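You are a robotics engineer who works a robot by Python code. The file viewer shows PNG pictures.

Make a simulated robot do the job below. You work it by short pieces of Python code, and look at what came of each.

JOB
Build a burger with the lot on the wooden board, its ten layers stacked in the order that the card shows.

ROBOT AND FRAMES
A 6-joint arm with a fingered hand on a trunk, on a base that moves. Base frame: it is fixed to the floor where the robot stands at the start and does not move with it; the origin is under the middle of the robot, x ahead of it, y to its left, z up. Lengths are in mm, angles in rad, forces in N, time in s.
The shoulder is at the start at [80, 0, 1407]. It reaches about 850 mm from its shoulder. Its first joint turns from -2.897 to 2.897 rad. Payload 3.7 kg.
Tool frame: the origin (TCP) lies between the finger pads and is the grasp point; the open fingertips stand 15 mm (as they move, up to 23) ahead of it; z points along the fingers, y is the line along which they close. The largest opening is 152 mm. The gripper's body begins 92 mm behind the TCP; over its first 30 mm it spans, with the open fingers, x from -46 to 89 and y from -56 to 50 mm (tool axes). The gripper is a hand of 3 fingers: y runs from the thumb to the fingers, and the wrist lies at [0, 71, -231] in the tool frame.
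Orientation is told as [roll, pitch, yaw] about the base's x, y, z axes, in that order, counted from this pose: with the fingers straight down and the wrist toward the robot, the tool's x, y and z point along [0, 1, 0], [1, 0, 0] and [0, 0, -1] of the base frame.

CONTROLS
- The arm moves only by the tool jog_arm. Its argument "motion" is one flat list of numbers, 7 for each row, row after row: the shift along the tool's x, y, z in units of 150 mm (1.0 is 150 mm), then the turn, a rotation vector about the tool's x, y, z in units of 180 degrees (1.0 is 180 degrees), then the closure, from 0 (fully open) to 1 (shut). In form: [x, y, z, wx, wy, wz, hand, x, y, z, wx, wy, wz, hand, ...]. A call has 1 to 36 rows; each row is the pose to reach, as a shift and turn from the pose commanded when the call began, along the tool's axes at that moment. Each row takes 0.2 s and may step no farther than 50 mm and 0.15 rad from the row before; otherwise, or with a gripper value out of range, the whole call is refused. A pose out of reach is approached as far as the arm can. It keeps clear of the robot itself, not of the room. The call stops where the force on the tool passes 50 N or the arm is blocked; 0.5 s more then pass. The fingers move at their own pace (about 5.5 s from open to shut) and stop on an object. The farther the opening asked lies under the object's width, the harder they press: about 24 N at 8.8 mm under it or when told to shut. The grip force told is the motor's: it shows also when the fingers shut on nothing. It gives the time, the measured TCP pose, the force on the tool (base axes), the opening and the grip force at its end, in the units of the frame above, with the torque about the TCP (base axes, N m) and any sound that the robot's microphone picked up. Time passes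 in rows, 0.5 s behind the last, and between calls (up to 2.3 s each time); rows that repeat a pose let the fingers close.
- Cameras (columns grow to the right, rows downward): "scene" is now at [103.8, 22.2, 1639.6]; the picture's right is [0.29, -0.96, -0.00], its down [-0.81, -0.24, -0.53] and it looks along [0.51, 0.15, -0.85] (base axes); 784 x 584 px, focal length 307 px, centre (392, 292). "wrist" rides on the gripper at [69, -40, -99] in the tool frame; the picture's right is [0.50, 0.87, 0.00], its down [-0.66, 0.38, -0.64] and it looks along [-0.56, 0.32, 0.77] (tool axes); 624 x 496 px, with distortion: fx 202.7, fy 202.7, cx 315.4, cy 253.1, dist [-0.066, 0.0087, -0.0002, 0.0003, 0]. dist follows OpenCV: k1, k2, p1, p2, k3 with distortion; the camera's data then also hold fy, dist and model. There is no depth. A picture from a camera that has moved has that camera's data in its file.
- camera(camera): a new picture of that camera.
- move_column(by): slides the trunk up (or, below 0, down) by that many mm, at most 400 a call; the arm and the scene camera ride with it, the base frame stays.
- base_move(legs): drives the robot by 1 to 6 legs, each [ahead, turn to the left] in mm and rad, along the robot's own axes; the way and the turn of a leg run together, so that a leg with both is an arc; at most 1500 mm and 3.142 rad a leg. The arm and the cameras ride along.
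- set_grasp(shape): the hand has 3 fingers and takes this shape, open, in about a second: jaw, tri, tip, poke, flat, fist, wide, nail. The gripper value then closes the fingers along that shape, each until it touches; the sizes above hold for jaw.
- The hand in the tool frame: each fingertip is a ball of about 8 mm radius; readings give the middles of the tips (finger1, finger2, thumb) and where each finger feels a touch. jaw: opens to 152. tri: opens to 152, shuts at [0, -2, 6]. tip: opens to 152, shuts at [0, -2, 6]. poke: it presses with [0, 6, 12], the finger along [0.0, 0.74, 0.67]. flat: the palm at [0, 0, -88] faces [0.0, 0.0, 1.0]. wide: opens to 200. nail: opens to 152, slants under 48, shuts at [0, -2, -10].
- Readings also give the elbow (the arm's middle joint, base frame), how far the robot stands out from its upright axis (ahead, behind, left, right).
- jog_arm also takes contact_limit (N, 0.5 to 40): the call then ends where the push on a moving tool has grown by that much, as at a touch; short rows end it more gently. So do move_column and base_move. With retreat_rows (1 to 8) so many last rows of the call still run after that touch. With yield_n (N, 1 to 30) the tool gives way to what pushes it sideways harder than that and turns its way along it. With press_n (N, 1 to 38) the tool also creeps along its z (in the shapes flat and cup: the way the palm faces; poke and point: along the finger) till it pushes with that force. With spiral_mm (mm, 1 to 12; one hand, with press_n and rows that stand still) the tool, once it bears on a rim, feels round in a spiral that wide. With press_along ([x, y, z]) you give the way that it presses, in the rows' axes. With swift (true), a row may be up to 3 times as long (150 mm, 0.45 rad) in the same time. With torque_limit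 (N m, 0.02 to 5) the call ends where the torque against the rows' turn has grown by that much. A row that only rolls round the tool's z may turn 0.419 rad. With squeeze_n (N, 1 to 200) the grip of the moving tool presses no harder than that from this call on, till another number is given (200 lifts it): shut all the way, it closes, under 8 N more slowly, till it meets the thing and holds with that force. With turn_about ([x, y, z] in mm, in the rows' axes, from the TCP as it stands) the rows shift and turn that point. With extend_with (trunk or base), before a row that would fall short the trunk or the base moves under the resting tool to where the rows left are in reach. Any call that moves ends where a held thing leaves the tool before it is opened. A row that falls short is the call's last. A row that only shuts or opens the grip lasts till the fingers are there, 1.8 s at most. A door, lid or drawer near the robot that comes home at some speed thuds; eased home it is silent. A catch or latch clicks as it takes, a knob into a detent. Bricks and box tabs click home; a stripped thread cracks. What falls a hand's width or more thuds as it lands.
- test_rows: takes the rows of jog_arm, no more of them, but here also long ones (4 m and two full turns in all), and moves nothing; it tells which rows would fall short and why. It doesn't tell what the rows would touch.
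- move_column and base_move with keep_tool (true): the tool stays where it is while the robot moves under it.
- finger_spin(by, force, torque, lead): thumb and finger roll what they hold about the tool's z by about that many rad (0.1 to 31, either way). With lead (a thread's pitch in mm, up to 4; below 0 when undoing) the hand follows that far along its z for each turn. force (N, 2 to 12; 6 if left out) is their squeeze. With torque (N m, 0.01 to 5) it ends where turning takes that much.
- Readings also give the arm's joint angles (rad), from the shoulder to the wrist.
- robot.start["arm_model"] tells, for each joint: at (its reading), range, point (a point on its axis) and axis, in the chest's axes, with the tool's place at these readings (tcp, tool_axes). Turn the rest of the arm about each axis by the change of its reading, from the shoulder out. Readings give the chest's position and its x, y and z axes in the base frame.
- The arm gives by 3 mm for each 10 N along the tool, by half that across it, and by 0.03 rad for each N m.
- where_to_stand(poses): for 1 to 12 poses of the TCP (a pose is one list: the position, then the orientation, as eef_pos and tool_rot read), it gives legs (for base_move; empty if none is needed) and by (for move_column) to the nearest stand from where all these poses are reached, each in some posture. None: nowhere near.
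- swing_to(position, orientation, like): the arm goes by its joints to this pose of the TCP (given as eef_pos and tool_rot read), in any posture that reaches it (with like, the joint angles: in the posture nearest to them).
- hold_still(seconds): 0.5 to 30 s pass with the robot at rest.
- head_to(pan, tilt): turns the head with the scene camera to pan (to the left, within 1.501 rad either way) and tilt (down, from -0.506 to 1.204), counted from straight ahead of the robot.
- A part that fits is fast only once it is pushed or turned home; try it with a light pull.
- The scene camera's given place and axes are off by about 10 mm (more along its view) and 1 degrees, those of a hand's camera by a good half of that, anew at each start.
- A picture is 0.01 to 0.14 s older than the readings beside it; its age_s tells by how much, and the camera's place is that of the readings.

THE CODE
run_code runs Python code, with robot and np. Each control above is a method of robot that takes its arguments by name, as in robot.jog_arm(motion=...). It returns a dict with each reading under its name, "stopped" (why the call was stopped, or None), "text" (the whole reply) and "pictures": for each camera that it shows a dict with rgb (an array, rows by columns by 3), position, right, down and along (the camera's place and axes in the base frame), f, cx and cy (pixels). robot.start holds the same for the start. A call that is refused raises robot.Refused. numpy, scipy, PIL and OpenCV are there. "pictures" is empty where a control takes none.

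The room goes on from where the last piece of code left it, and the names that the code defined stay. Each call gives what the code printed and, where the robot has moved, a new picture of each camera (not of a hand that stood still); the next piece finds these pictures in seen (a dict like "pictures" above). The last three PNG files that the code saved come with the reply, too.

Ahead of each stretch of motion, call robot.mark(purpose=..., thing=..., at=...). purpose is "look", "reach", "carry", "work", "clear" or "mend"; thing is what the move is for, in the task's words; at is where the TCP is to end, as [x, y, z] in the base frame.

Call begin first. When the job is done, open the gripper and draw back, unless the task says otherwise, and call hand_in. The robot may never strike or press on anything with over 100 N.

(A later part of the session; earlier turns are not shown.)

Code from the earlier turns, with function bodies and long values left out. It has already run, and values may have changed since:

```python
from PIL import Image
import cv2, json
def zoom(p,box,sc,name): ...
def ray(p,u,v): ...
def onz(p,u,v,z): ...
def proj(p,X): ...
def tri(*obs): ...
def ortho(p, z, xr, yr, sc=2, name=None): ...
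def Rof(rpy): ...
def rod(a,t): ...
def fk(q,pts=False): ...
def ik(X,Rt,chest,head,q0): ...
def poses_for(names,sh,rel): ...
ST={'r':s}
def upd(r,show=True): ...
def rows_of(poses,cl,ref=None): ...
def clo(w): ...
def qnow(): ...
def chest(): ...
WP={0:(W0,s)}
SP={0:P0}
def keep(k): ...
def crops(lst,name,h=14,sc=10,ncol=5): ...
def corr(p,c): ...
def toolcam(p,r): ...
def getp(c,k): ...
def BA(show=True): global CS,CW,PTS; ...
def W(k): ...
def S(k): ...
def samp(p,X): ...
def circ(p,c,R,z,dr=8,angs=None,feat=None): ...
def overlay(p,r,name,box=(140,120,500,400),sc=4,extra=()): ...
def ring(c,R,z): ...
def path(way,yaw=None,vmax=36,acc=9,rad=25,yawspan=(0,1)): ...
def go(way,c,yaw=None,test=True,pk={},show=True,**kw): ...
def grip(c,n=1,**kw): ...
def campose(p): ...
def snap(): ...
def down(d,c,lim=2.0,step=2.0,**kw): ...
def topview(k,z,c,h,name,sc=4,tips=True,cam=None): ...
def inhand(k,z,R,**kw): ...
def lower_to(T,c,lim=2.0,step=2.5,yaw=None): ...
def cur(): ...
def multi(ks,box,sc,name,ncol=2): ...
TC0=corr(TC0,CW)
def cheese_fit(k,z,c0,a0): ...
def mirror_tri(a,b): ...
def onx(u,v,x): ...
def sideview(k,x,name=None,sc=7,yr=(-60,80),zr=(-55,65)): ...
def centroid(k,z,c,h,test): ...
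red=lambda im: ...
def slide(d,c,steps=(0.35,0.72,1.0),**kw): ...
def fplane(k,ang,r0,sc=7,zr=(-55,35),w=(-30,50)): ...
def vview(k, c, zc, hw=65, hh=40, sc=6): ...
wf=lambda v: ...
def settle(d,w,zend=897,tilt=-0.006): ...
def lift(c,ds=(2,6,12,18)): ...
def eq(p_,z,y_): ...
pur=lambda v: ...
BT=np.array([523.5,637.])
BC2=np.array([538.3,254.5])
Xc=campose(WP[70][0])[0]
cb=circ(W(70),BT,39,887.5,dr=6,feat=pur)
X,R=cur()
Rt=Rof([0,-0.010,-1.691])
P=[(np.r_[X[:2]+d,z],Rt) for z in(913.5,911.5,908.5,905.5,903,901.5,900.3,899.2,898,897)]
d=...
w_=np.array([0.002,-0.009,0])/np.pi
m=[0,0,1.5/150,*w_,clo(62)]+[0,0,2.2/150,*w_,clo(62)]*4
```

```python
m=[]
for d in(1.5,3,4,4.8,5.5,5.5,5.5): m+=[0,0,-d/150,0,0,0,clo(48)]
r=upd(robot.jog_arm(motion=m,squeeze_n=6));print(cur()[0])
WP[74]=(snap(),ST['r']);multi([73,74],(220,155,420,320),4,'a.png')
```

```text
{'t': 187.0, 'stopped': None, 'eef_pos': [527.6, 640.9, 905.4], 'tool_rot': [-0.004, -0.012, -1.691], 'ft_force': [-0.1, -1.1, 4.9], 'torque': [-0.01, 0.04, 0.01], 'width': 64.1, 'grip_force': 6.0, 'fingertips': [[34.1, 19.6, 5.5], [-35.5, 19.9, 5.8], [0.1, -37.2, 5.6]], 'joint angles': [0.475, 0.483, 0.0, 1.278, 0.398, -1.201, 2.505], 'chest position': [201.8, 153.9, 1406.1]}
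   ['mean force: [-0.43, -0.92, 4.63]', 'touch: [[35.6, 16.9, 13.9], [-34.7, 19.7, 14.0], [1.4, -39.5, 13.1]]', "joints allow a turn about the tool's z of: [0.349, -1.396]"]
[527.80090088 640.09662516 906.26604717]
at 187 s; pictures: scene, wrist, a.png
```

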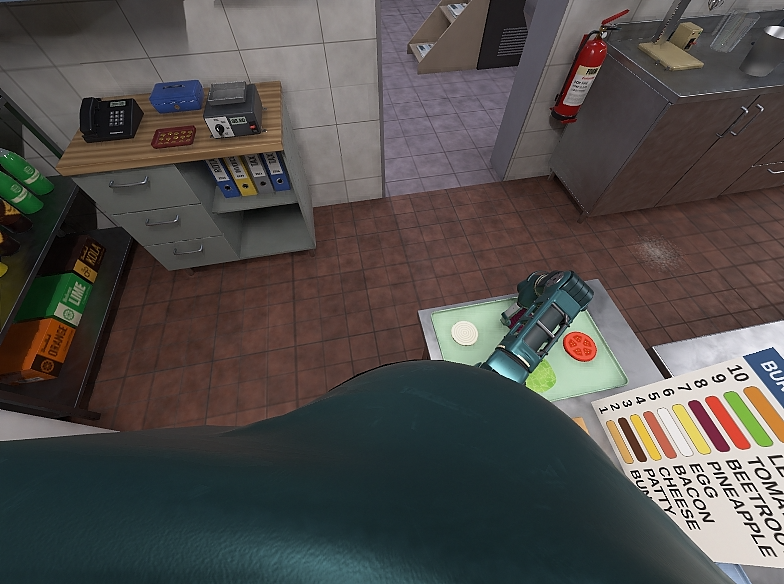

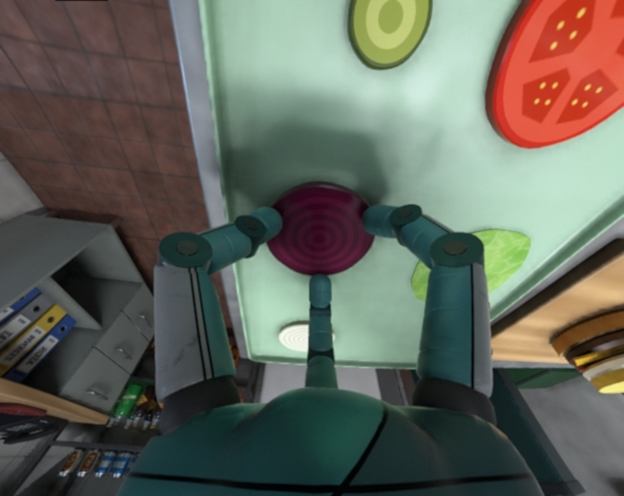

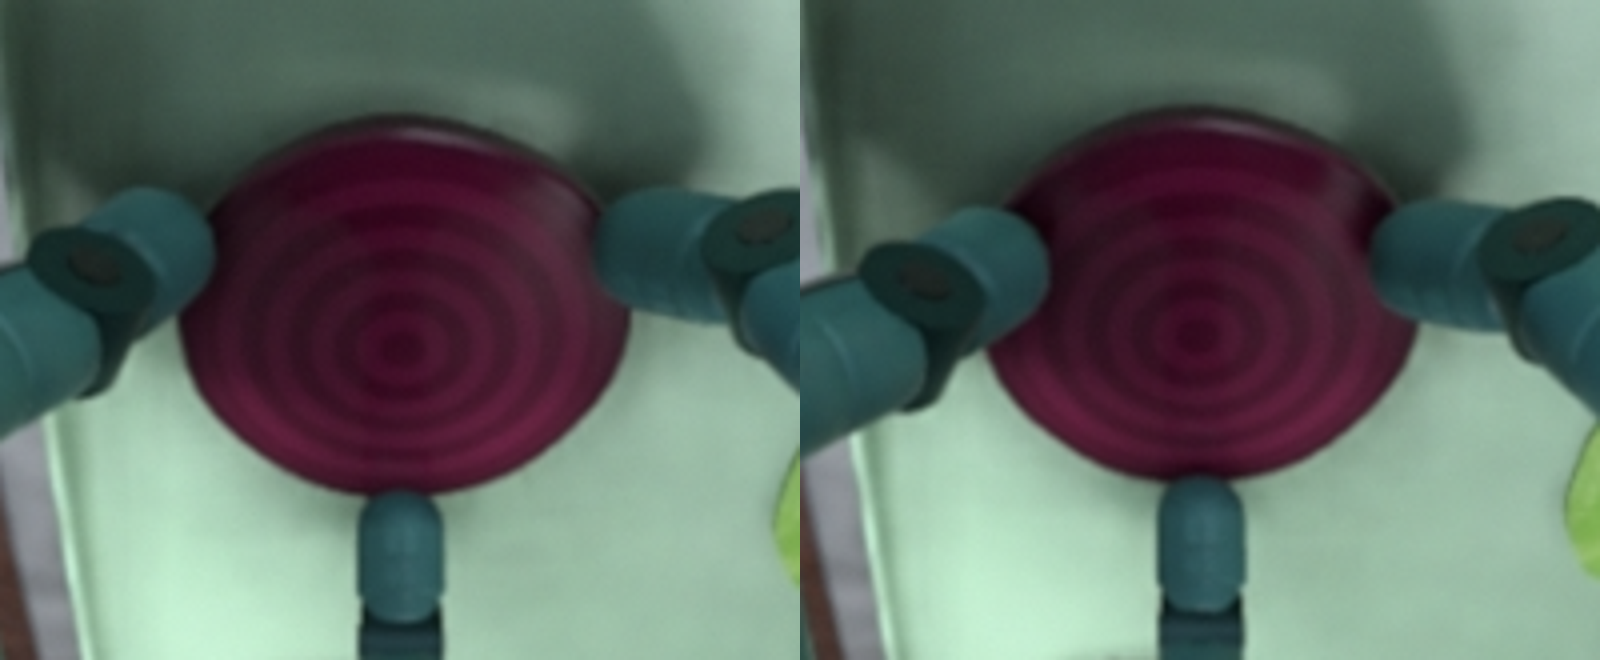

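```python
robot.mark(purpose='carry',thing='beetroot',at=[BC2[0],BC2[1],982])
m=[]
for d in(1,2,3,4.5,7,10): m+=[0,0,-d/150,0,0,0,clo(48)]
r=upd(robot.jog_arm(motion=m));print(cur()[0])
WP[75]=(snap(),ST['r']);multi([74,75],(220,155,420,320),4,'a.png')
```

```text
{'t': 188.5, 'stopped': 'stopped in row 6: the held thing left the tool; the commanded pose is now the measured one', 'eef_pos': [525.8, 640.6, 912.6], 'tool_rot': [-0.007, -0.014, -1.692], 'ft_force': [0.3, 0.0, 0.1], 'torque': [-0.02, -0.01, 0.02], 'width': 50.3, 'grip_force': 1.1, 'fingertips': [[27.5, 16.1, 6.1], [-27.4, 15.8, 6.2], [-0.2, -34.9, 6.4]], 'joint angles': [0.473, 0.483, 0.0, 1.311, 0.393, -1.23, 2.52], 'chest position': [201.6, 156.2, 1406.5]}
   ["joints allow a turn about the tool's z of: [0.349, -1.396]", 'stopped in row 6: the held thing left the tool; the commanded pose is now the measured one']
[526.3400406  639.55748858 913.26149724]
at 189 s; pictures: scene, wrist, a.png
```

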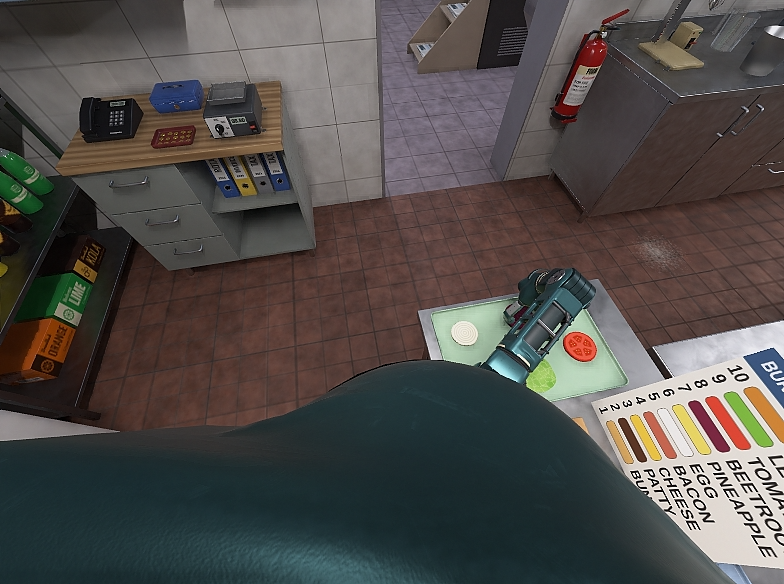

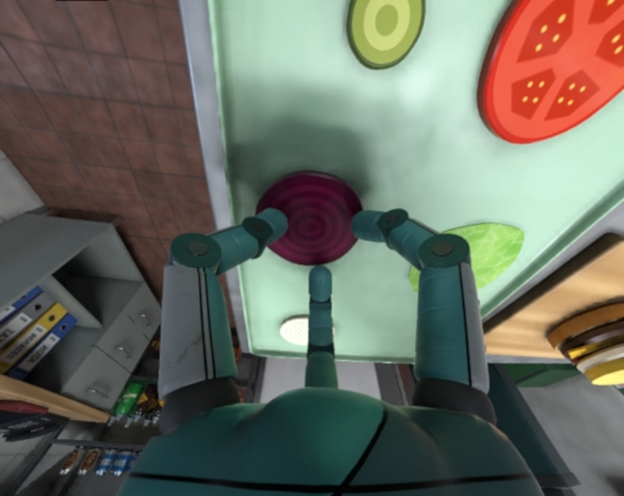

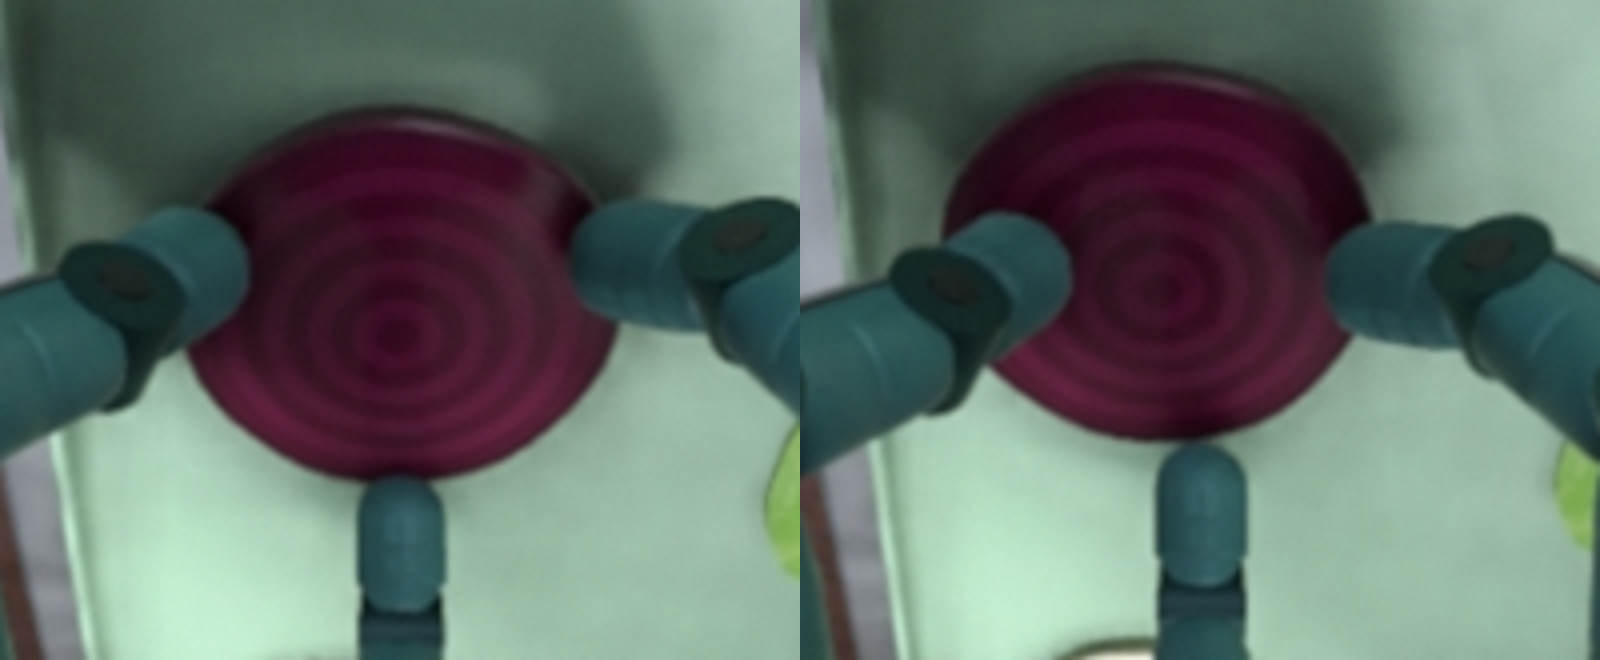

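```python
import inspect
WP[76]=(snap(),ST['r']);SP[76]=robot.camera(camera='scene')['pictures']['scene']
Image.fromarray(WP[76][0]['rgb']).resize((1248,992),Image.BICUBIC).save('a.png')
Image.fromarray(SP[76]['rgb']).resize((1568,1168),Image.BICUBIC).save('b.png')
print(circ(W(76),(527,643),38.7,887.5,feat=pur))
topview(76,887.5,(527,643),90,'c.png',5);
```

```text
(array([528.4, 647.5,  38.7]), 0.49)
at 189 s; pictures: a.png, b.png, c.png
```

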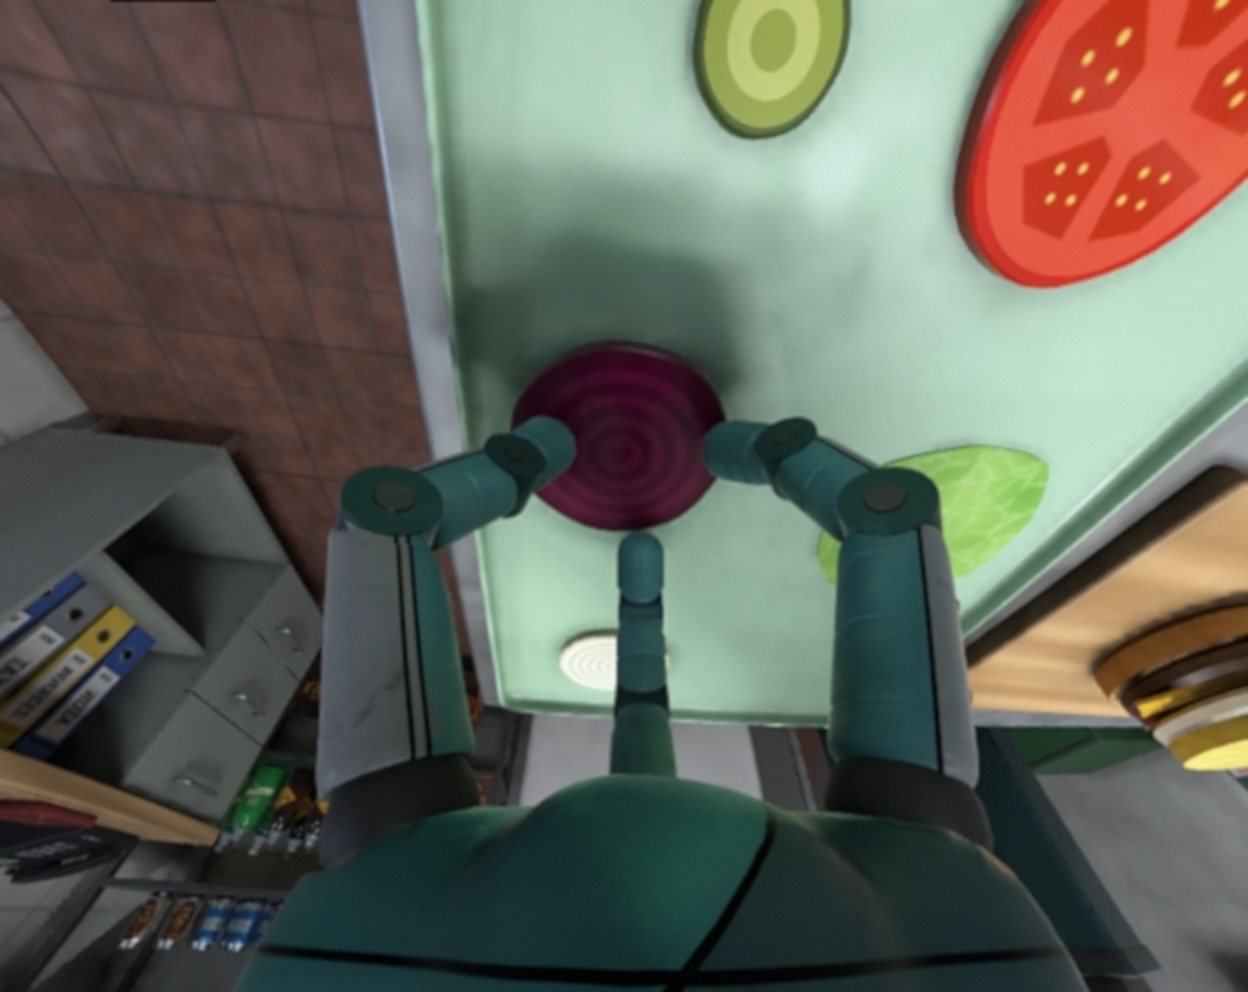

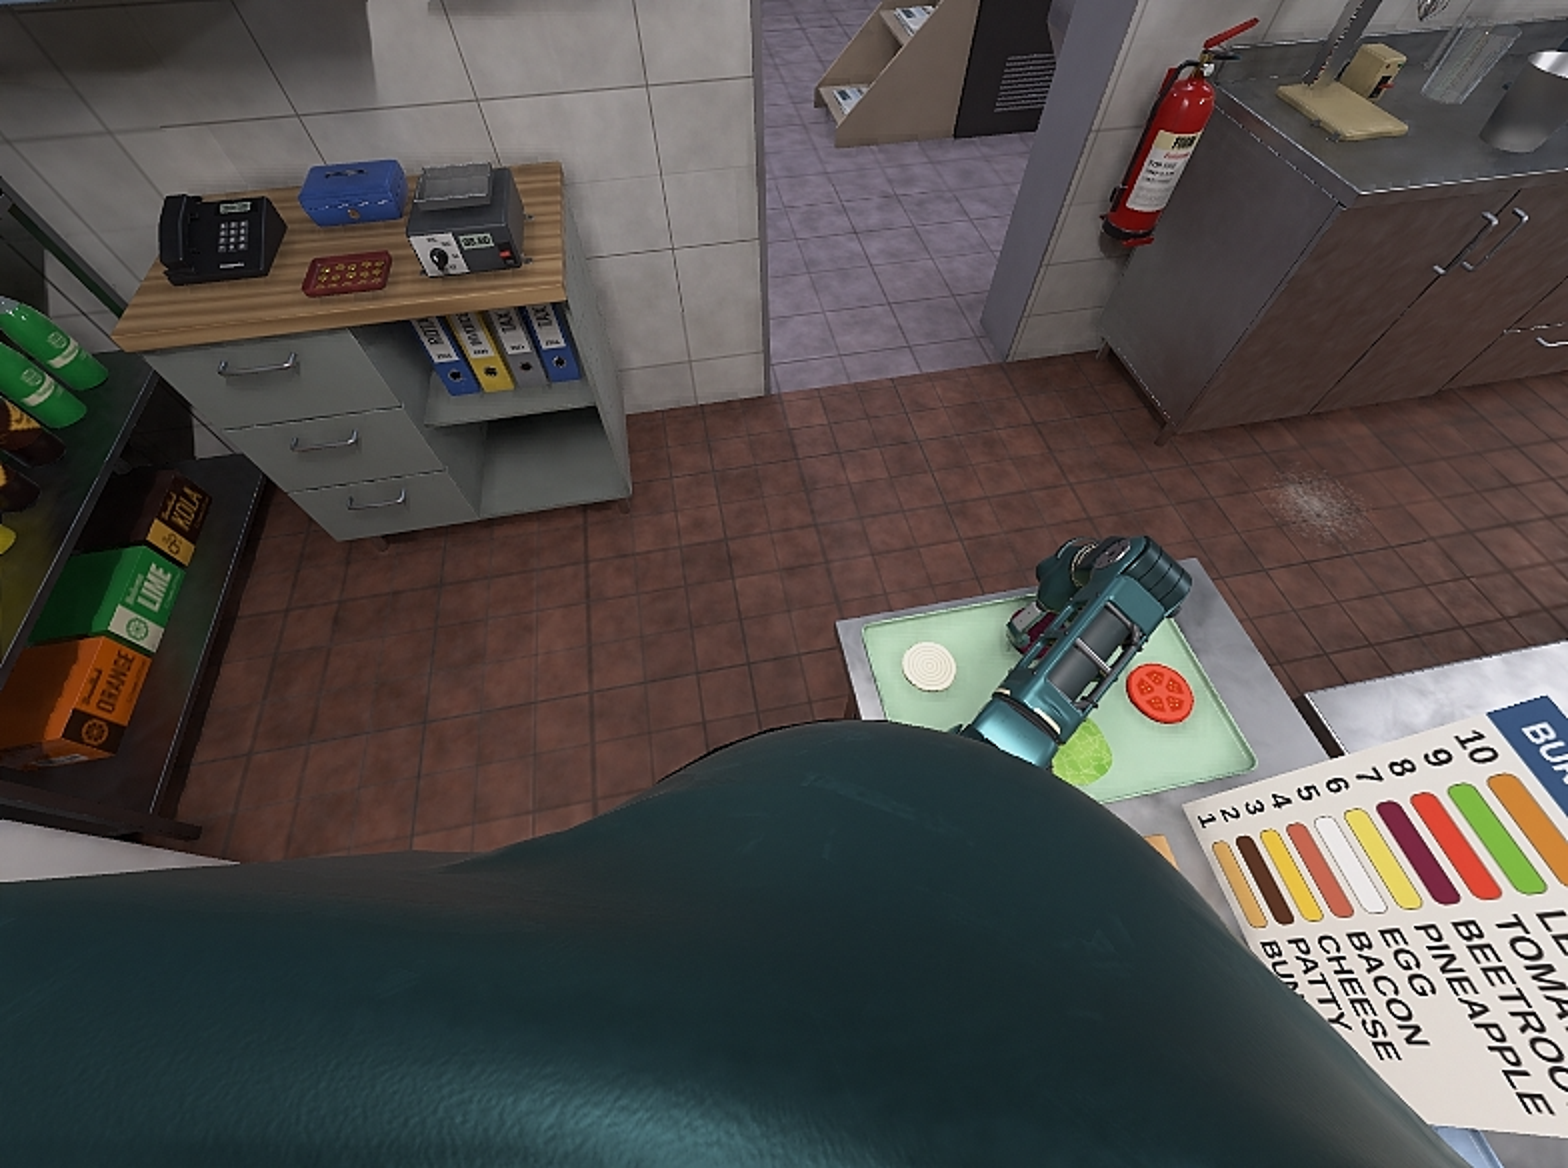

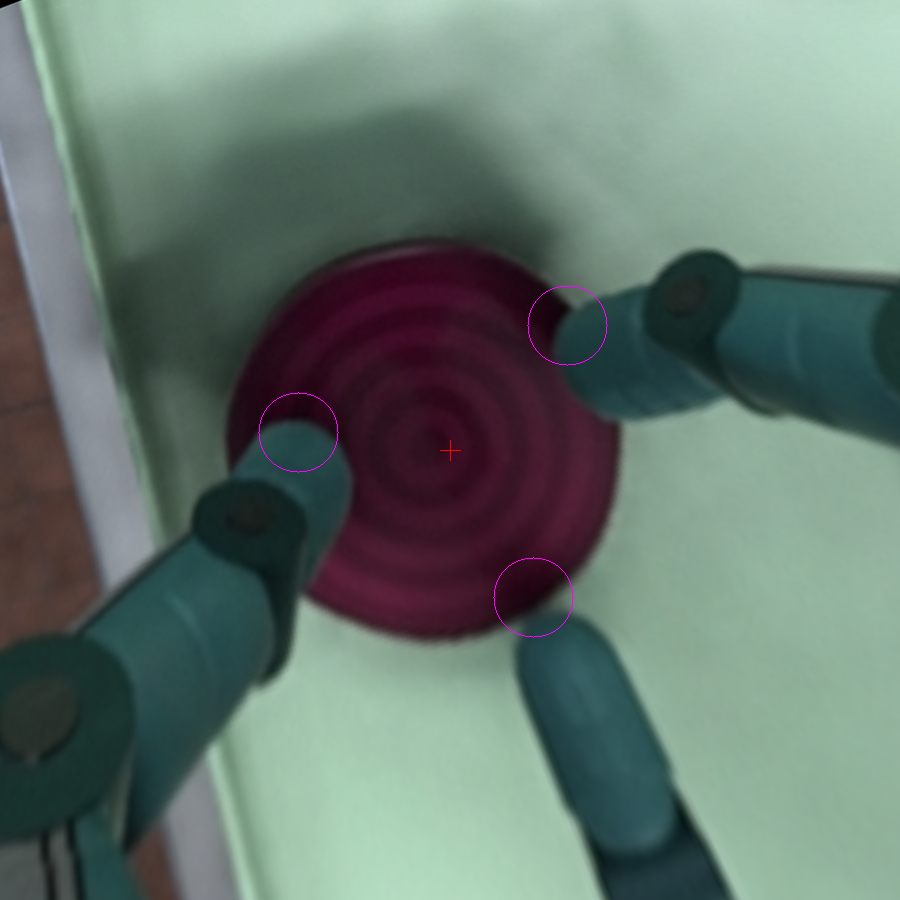

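```python
def fp2(k,ang,off=0,sc=4):
    rs=np.arange(0,115,1/sc);zs=np.arange(-115,25,1/sc)
    Z,Rr=np.meshgrid(zs,rs,indexing='ij')
    er=np.array([np.cos(ang),np.sin(ang),0]);es=np.array([-np.sin(ang),np.cos(ang),0])
    if es@np.array([69,-40,0])<0: es=-es
    X=Rr.ravel()[:,None]*er+Z.ravel()[:,None]*np.array([0,0,1.])+off*es
    uv=(proj(TC0,X)-0.5).astype(np.float32)
    im=cv2.remap(np.ascontiguousarray(WP[k][0]['rgb']),uv[:,0].reshape(Z.shape),uv[:,1].reshape(Z.shape),cv2.INTER_CUBIC)
    im=(255*(im/255.)**0.7).astype(np.uint8)
    for z in range(-100,21,20):
        cv2.line(im,(0,(z+115)*sc),(2000,(z+115)*sc),(255,0,255),1);cv2.putText(im,str(z),(2,(z+115)*sc-2),0,0.4,(255,255,0),1)
    for r_ in range(20,115,20):
        cv2.line(im,(r_*sc,0),(r_*sc,2000),(255,0,255),1);cv2.putText(im,str(r_),(r_*sc+2,12),0,0.4,(255,255,0),1)
    return im
Image.fromarray(np.vstack([np.hstack([fp2(k,a,8) for k in (0,3,39,13)]) for a in (np.radians(30),np.radians(-90))])).save('a.png')
multi([0,3,39,13],(100,150,520,496),2,'b.png')
```

```text
at 189 s; pictures: a.png, b.png
```

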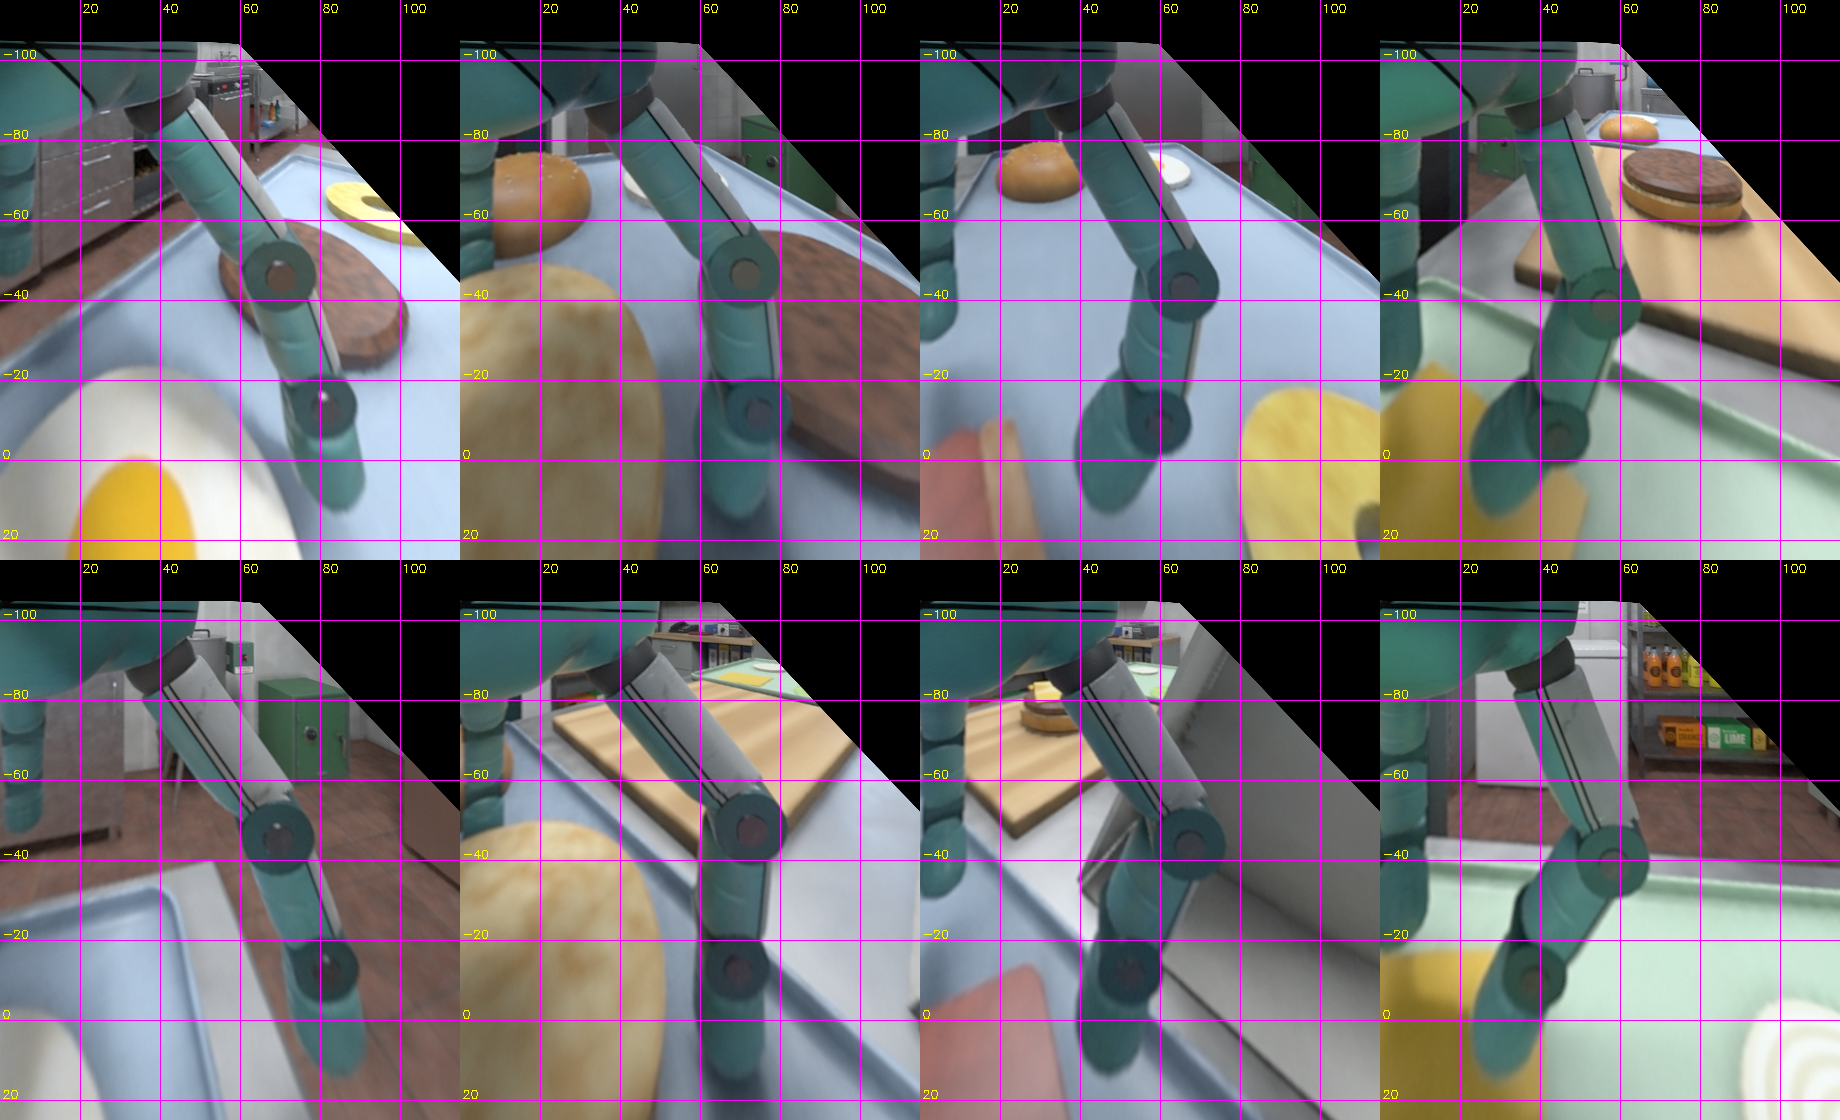

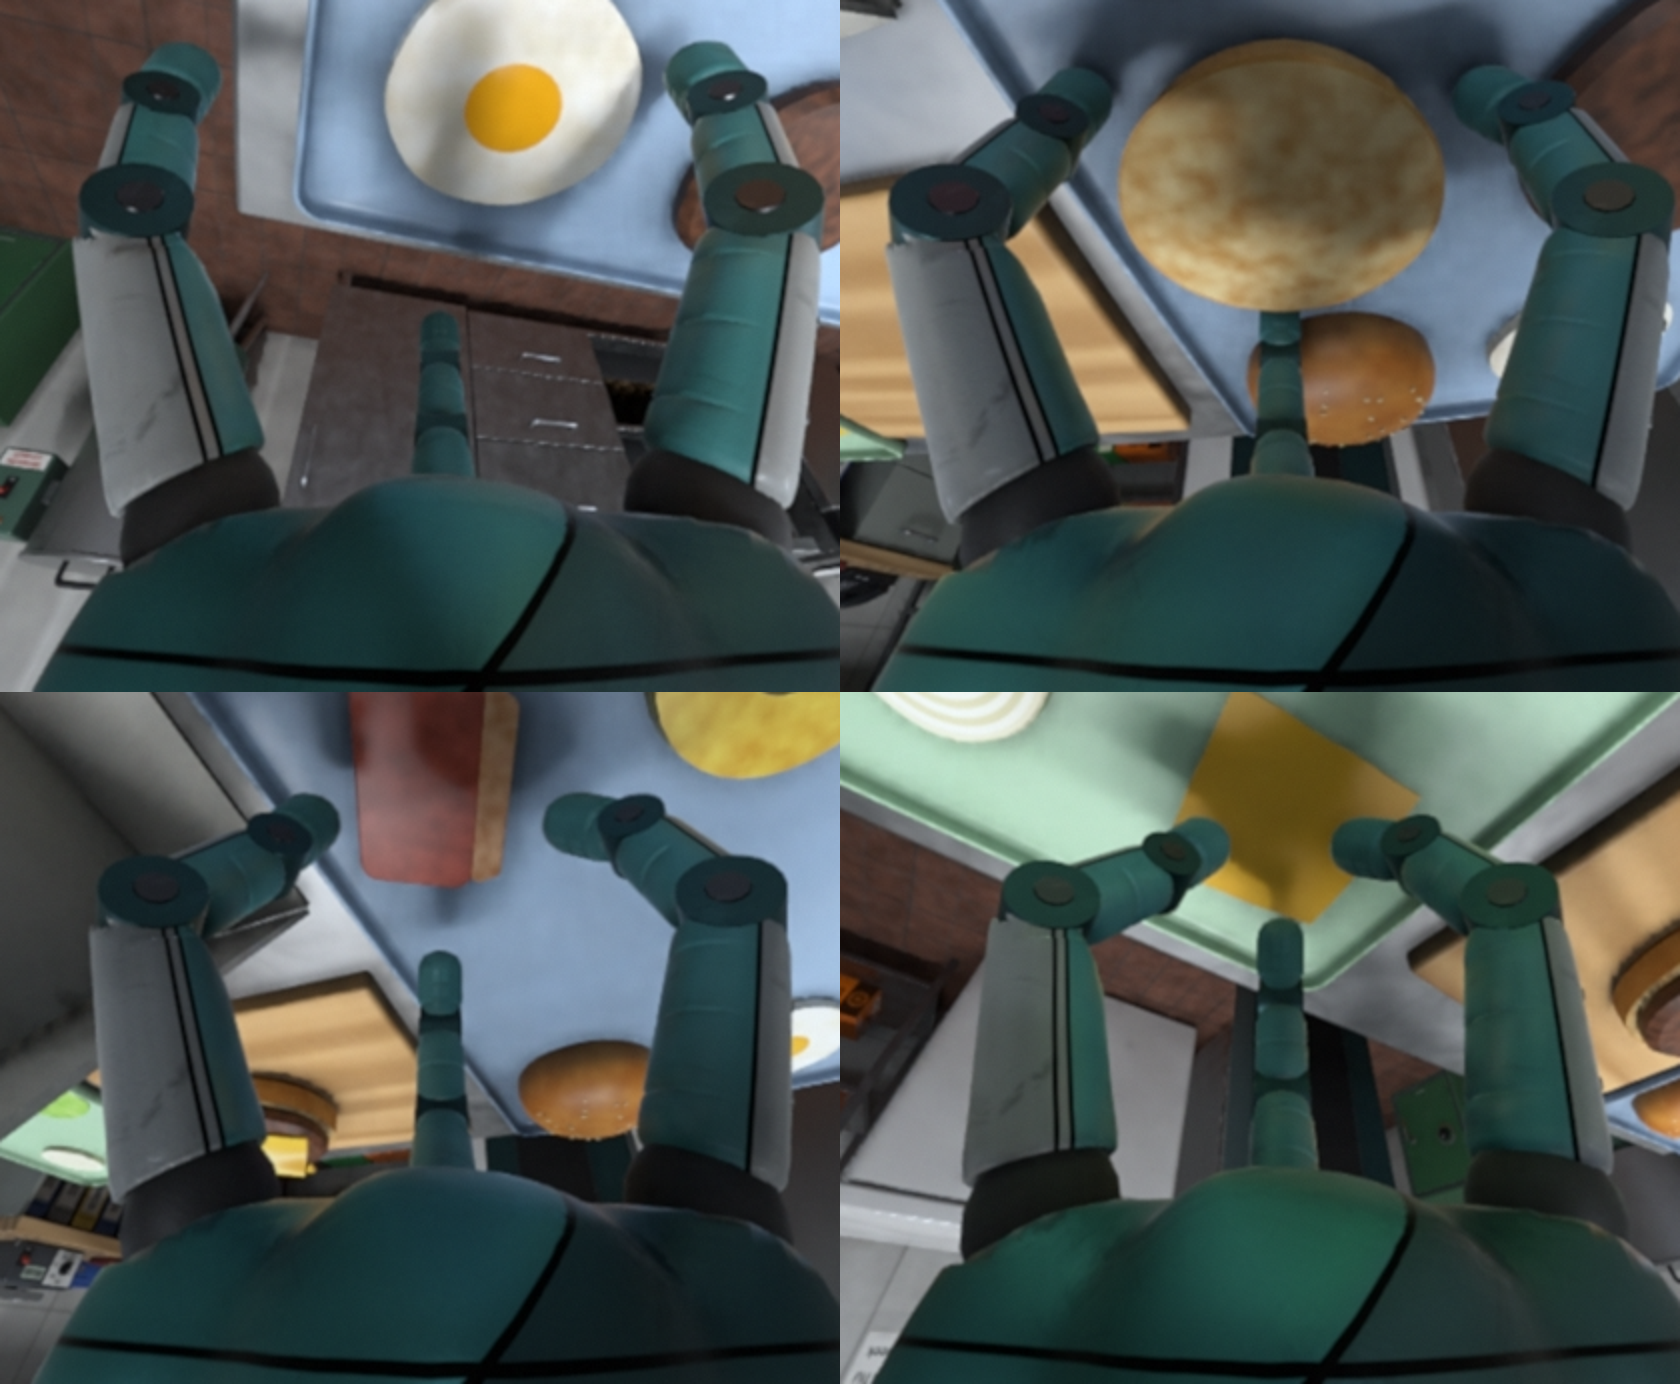

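```python
BT=np.array([528.4,647.5])
for yw in (-0.3,-0.4,-0.5,-0.6):
    X,R=cur()
    P=[(np.r_[BT,912],Rof([0,0,yw])),(np.r_[BT,905],Rof([0,0,yw])),(np.r_[BT,950],Rof([0,0,yw])),(np.r_[533,500,1020],Rof([0,0,-1.5])),(np.r_[BC2,1020],Rof([0,0,-2.5]))]
    print(yw,robot.test_rows(motion=rows_of(P,0.2))['text'])
    try: print(ik(np.r_[BT,906],Rof([0,0,yw]),*chest(),qnow()))
    except Exception as e: print(e)
print([ (j['range']) for j in robot.start['arm_model']['joints']] if 'joints' in robot.start['arm_model'] else robot.start['arm_model'])
```

```text
-0.3 would fall short: row 2 (row 2: the arm is stretched; short by 4.0 mm and 0.0 rad; another posture of the arm reaches the last pose; with extend_with the robot looks for a place from which the rows are in reach)
fingertips at the last pose, as now bent (base frame): [[543.0, 225.0, 1017.0], [510.0, 269.0, 1016.0], [567.0, 278.0, 1016.0]]
(array([ 0.51577784,  0.96440191,  0.33324966,  0.61482239, -1.6402854 ,
        1.04324418]), np.float64(3.3324922002277194e-13))
-0.4 every row is in reach
fingertips at the last pose, as now bent (base frame): [[543.0, 225.0, 1017.0], [510.0, 269.0, 1016.0], [567.0, 278.0, 1016.0]]
(array([ 0.52105356,  0.87373028,  0.53098736,  0.64730067, -1.67215788,
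        1.18154075]), np.float64(1.0275227346666275e-12))
-0.5 every row is in reach
fingertips at the last pose, as now bent (base frame): [[543.0, 225.0, 1017.0], [510.0, 269.0, 1016.0], [567.0, 278.0, 1016.0]]
(array([ 0.52521376,  0.81911249,  0.64542596,  0.67106469, -1.66124387,
        1.29373796]), np.float64(3.5514900840263636e-13))
-0.6 every row is in reach
fingertips at the last pose, as now bent (base frame): [[543.0, 225.0, 1017.0], [510.0, 269.0, 1016.0], [567.0, 278.0, 1016.0]]
(array([ 0.52817958,  0.77447711,  0.73653214,  0.68728747, -1.63661315,
        1.39847283]), np.float64(3.6494999127079044e-13))
{'at': [0.26354, 0.98943, 0.0, 0.34645, -0.18605, -2.0101, -0.28362], 'range': [[-2.86234, 2.86234], [-1.15192, 2.16421], [0.0, 0.0], [0.03491, 2.56563], [-2.86234, 2.86234], [-2.00713, 0.95993], [-3.00197, 3.00197]], 'point': [[79.9, 0.1, 98.3], [79.9, 0.1, 0.1], [162.6, -22.2, -56.2], [373.9, -79.2, -158.0], [444.7, -98.3, -211.6], [611.8, -143.4, -253.0], [566.8, -143.4, -306.7]], 'axis': [[0.0, -0.0001, -1.0], [-0.2604, -0.9655, 0.0], [0.0, 0.0, 0.0], [-0.2604, -0.9655, 0.0], [0.939, -0.2533, -0.2327], [-0.2144, -0.96, 0.18], [-0.6428, -0.0001, -0.7661]], 'slides': [False, False, False, False, False, False, False], 'tcp': [541.1, -143.4, -483.6], 'tool_axes': [[0.0, 1.0, -0.0001], [1.0, 0.0, 0.0], [0.0, -0.0001, -1.0]]}
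at 189 s; pictures: scene, wrist
```

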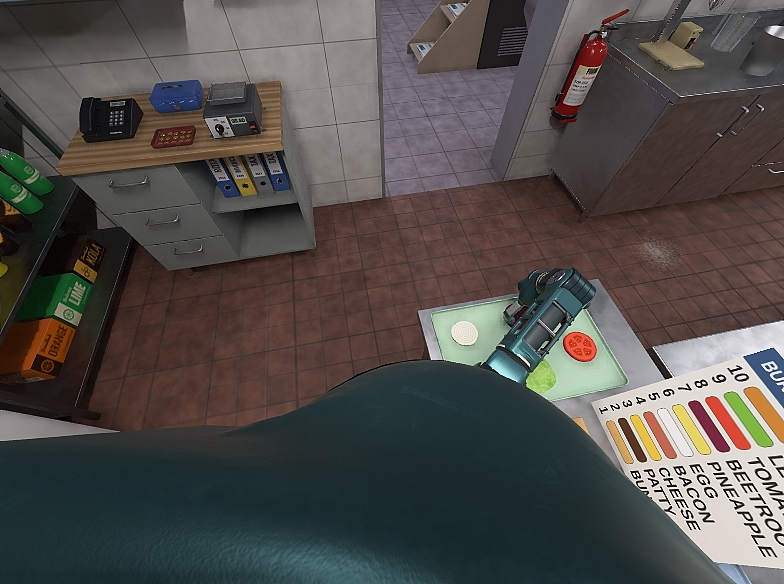

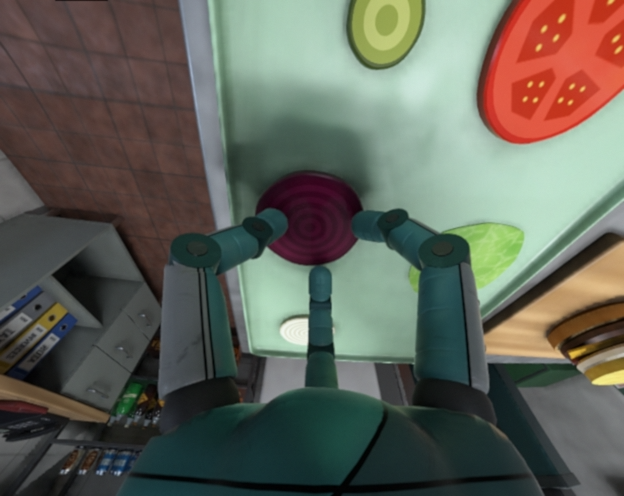

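```python
robot.mark(purpose='mend',thing='beetroot',at=[528.4,647.5,906])
X,R=cur();y0=ST['r']['tool_rot'][2];n=14
P=[]
for i in range(1,n+1):
    t=i/n;s=min(1,i/12);s=0.7*s+0.3*(3*s*s-2*s**3)
    z=np.interp(t,[0,0.2,0.55,1],[X[2],917,917,906])
    P.append((np.r_[X[:2]+(BT-X[:2])*s,z],Rof([0,0,y0+(-0.43-y0)*s])))
m=rows_of(P,clo(128));print(robot.test_rows(motion=m)['text'])
upd(robot.jog_arm(motion=m));print(cur()[0])
```

```text
every row is in reach
fingertips at the last pose, as now bent (base frame): [[555.0, 668.0, 900.0], [532.0, 618.0, 900.0], [497.0, 663.0, 900.0]]
{'t': 191.7, 'stopped': None, 'eef_pos': [527.8, 648.2, 904.5], 'tool_rot': [-0.007, 0.003, -0.429], 'ft_force': [0.8, -0.6, -0.2], 'torque': [0.01, 0.01, 0.0], 'width': 127.6, 'grip_force': 0.1, 'fingertips': [[62.2, 36.1, 5.7], [-62.8, 36.2, 5.3], [0.0, -72.4, 5.8]], 'joint angles': [0.52, 0.88, 0.0, 0.517, 0.653, -1.653, 1.204], 'chest position': [201.8, 156.3, 1406.5]}
   ["joints allow a turn about the tool's z of: [1.571, 0.0]"]
[528.5279942  646.73744461 905.5762531 ]
at 192 s; pictures: scene, wrist
```

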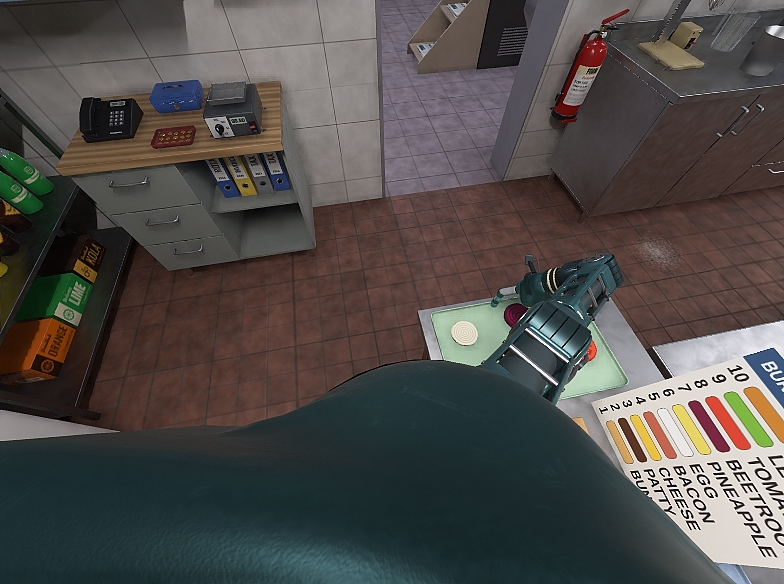

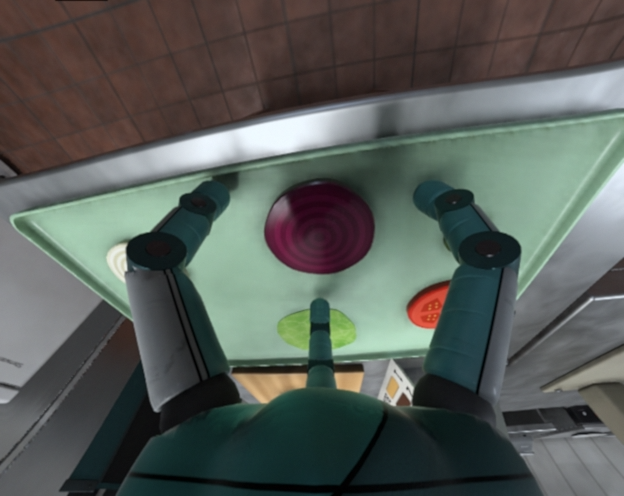

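```python
keep(77)
print(inhand(77,887.5,38.7,feat=pur))
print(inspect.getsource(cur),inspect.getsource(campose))
X,R=campose(WP[77][0]);print(X,R.round(3))
for a in (30,150,-90): print(a,(R@np.array([45.5*np.cos(np.radians(a)),45.5*np.sin(np.radians(a)),0])).round(2))
topview(77,887.5,BT,90,'c.png',5);
```

```text
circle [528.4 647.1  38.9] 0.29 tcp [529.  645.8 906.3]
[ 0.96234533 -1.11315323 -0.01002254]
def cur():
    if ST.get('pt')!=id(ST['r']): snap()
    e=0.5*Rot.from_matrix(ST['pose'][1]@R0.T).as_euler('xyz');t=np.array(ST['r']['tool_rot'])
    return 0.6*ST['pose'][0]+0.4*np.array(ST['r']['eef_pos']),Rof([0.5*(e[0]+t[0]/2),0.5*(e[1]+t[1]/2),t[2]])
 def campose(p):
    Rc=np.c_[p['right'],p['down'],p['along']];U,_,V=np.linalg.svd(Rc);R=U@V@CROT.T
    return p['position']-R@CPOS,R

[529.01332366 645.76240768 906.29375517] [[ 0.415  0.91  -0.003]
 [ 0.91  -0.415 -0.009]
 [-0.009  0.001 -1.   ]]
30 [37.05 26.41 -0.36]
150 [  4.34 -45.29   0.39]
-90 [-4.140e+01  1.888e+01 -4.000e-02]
at 192 s; pictures: c.png
```

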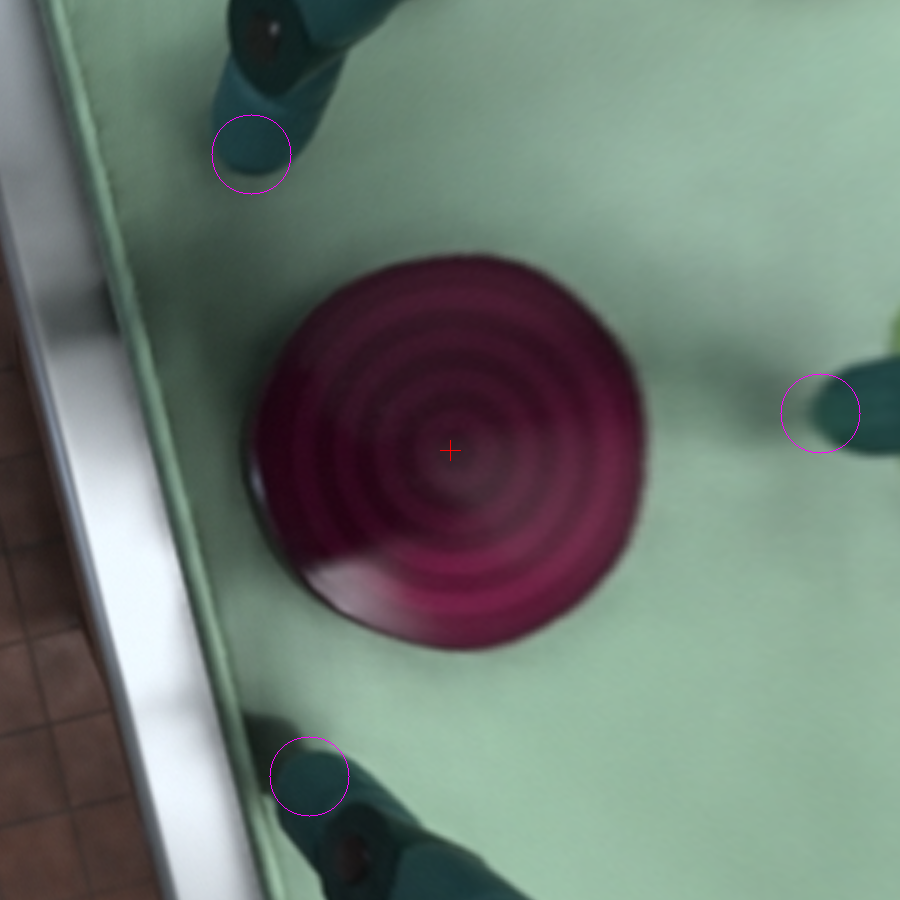

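```python
robot.mark(purpose='reach',thing='beetroot',at=[528.4,647.1,906])
r=upd(robot.set_grasp(shape='flat'));print(r['text'])
```

```text
{'t': 192.6, 'stopped': None, 'eef_pos': [529.6, 649.4, 912.7], 'tool_rot': [-0.001, -0.003, -0.429], 'ft_force': [-1.0, -0.7, 14.2], 'torque': [-0.13, -0.25, -0.01], 'width': 0.0, 'grip_force': 0.1, 'fingertips': [[42.3, 23.9, 17.2], [-42.2, 23.7, 18.6], [-0.7, 31.4, -8.7]], 'joint angles': [0.518, 0.881, 0.0, 0.538, 0.651, -1.665, 1.215], 'chest position': [199.9, 152.9, 1406.5]}
   ['touch: [[38.3, 25.2, 21.0], [-37.6, 23.8, 21.6], -]']
t: 192.6
eef_pos: [529.6, 649.4, 912.7]
tool_rot: [-0.001, -0.003, -0.429]
ft_force: [-1.0, -0.7, 14.2]
torque: [-0.13, -0.25, -0.01]
width: 0.0
grip_force: 0.1
shape: flat
fingertips: [[42.3, 23.9, 17.2], [-42.2, 23.7, 18.6], [-0.7, 31.4, -8.7]]
touch: [[38.3, 25.2, 21.0], [-37.6, 23.8, 21.6], -]
joint angles: [0.518, 0.881, 0.0, 0.538, 0.651, -1.665, 1.215]
elbow: [416.6, 443.1, 1217.8]
trunk travel left (down, up): [-767.0, 73.0]
robot x, y, heading: [202.6, 157.8, 1.323]
stands out: [661.0, 268.0, 304.0, 328.0]
chest position: [199.9, 152.9, 1406.5]
chest axes: [[0.2439, 0.9698, 0.0022], [-0.9698, 0.2439, -0.0007], [-0.0012, -0.002, 1.0]]
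head pan, tilt: [0.293, 1.011]
at 193 s; pictures: scene, wrist
```

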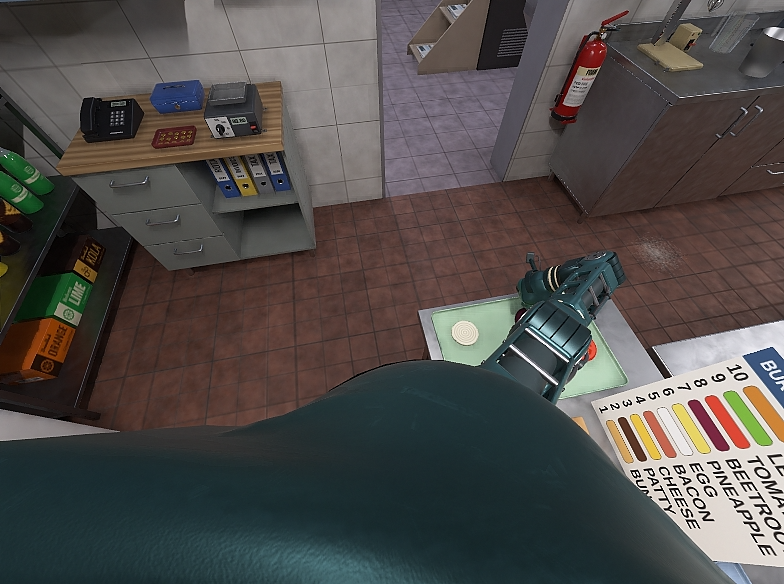

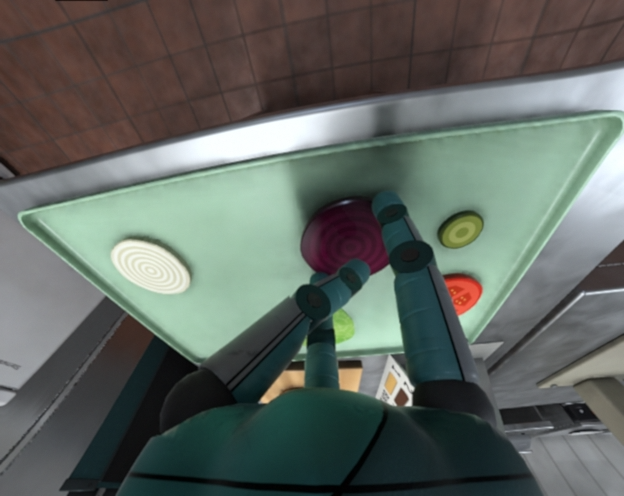

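```python
keep(78)
print(inhand(78,887.5,38.7,feat=pur,dr=30))
X,R=campose(WP[78][0]);c0=(X+R@np.array([0,24,0]))[:2]
cc,e=circ(W(78),c0,38.7,887.5,feat=pur,dr=10);print(cc,e,R.T@np.r_[cc[:2]-X[:2],0])
multi([77,78],(260,160,440,310),5,'a.png')
topview(78,887.5,c0,70,'c.png',6)
for k in (62,63,68,71,72,73,74): print(k,[l for l in WP[k][1]['text'].split('\n') if l.startswith(('touch','fingertips'))])
```

```text
circle [548.5 635.4  33.3] 1.06 tcp [529.6 646.2 913.4]
[-1.89861459 21.72764374  0.11213888]
[548.4 635.2  33.3] 1.01 [-2.12210193 21.72033557  0.1121301 ]
62 ['fingertips: [[39.6, 22.7, 6.0], [-40.9, 22.9, 6.0], [0.8, -45.4, 6.5]]', 'touch: [[32.2, 21.0, 6.9], [-35.3, 21.2, 6.7], [-1.8, -38.3, 6.6]]']
63 ['fingertips: [[39.6, 22.7, 6.0], [-39.7, 23.2, 6.0], [0.8, -45.4, 6.5]]', 'touch: [[32.6, 19.4, 8.2], [-35.2, 21.3, 6.7], [-1.6, -39.1, 7.3]]']
68 ['fingertips: [[38.4, 22.1, 6.4], [-39.8, 22.4, 6.1], [0.5, -46.6, 5.8]]', 'touch: [[34.9, 20.3, 11.0], [-36.2, 19.6, 10.1], [-0.5, -40.1, 8.3]]']
71 ['fingertips: [[38.6, 23.2, 5.6], [-39.1, 23.1, 6.3], [0.2, -46.1, 6.1]]', 'touch: [[33.7, 19.0, 9.0], [-34.2, 19.7, 8.7], [-0.7, -39.9, 8.0]]']
72 ['fingertips: [[38.8, 21.8, 5.8], [-39.1, 23.1, 6.3], [0.2, -46.1, 6.1]]', 'touch: [[34.4, 18.9, 11.1], [-34.2, 19.7, 8.9], [0.2, -38.2, 7.9]]']
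73 ['fingertips: [[38.4, 21.9, 6.4], [-37.3, 21.8, 6.0], [0.4, -43.1, 6.0]]', 'touch: [[33.7, 18.8, 10.1], [-33.9, 19.7, 9.7], [0.6, -38.9, 9.6]]']
74 ['fingertips: [[34.1, 19.6, 5.5], [-35.5, 19.9, 5.8], [0.1, -37.2, 5.6]]', 'touch: [[35.6, 16.9, 13.9], [-34.7, 19.7, 14.0], [1.4, -39.5, 13.1]]']
at 193 s; pictures: a.png, c.png
```

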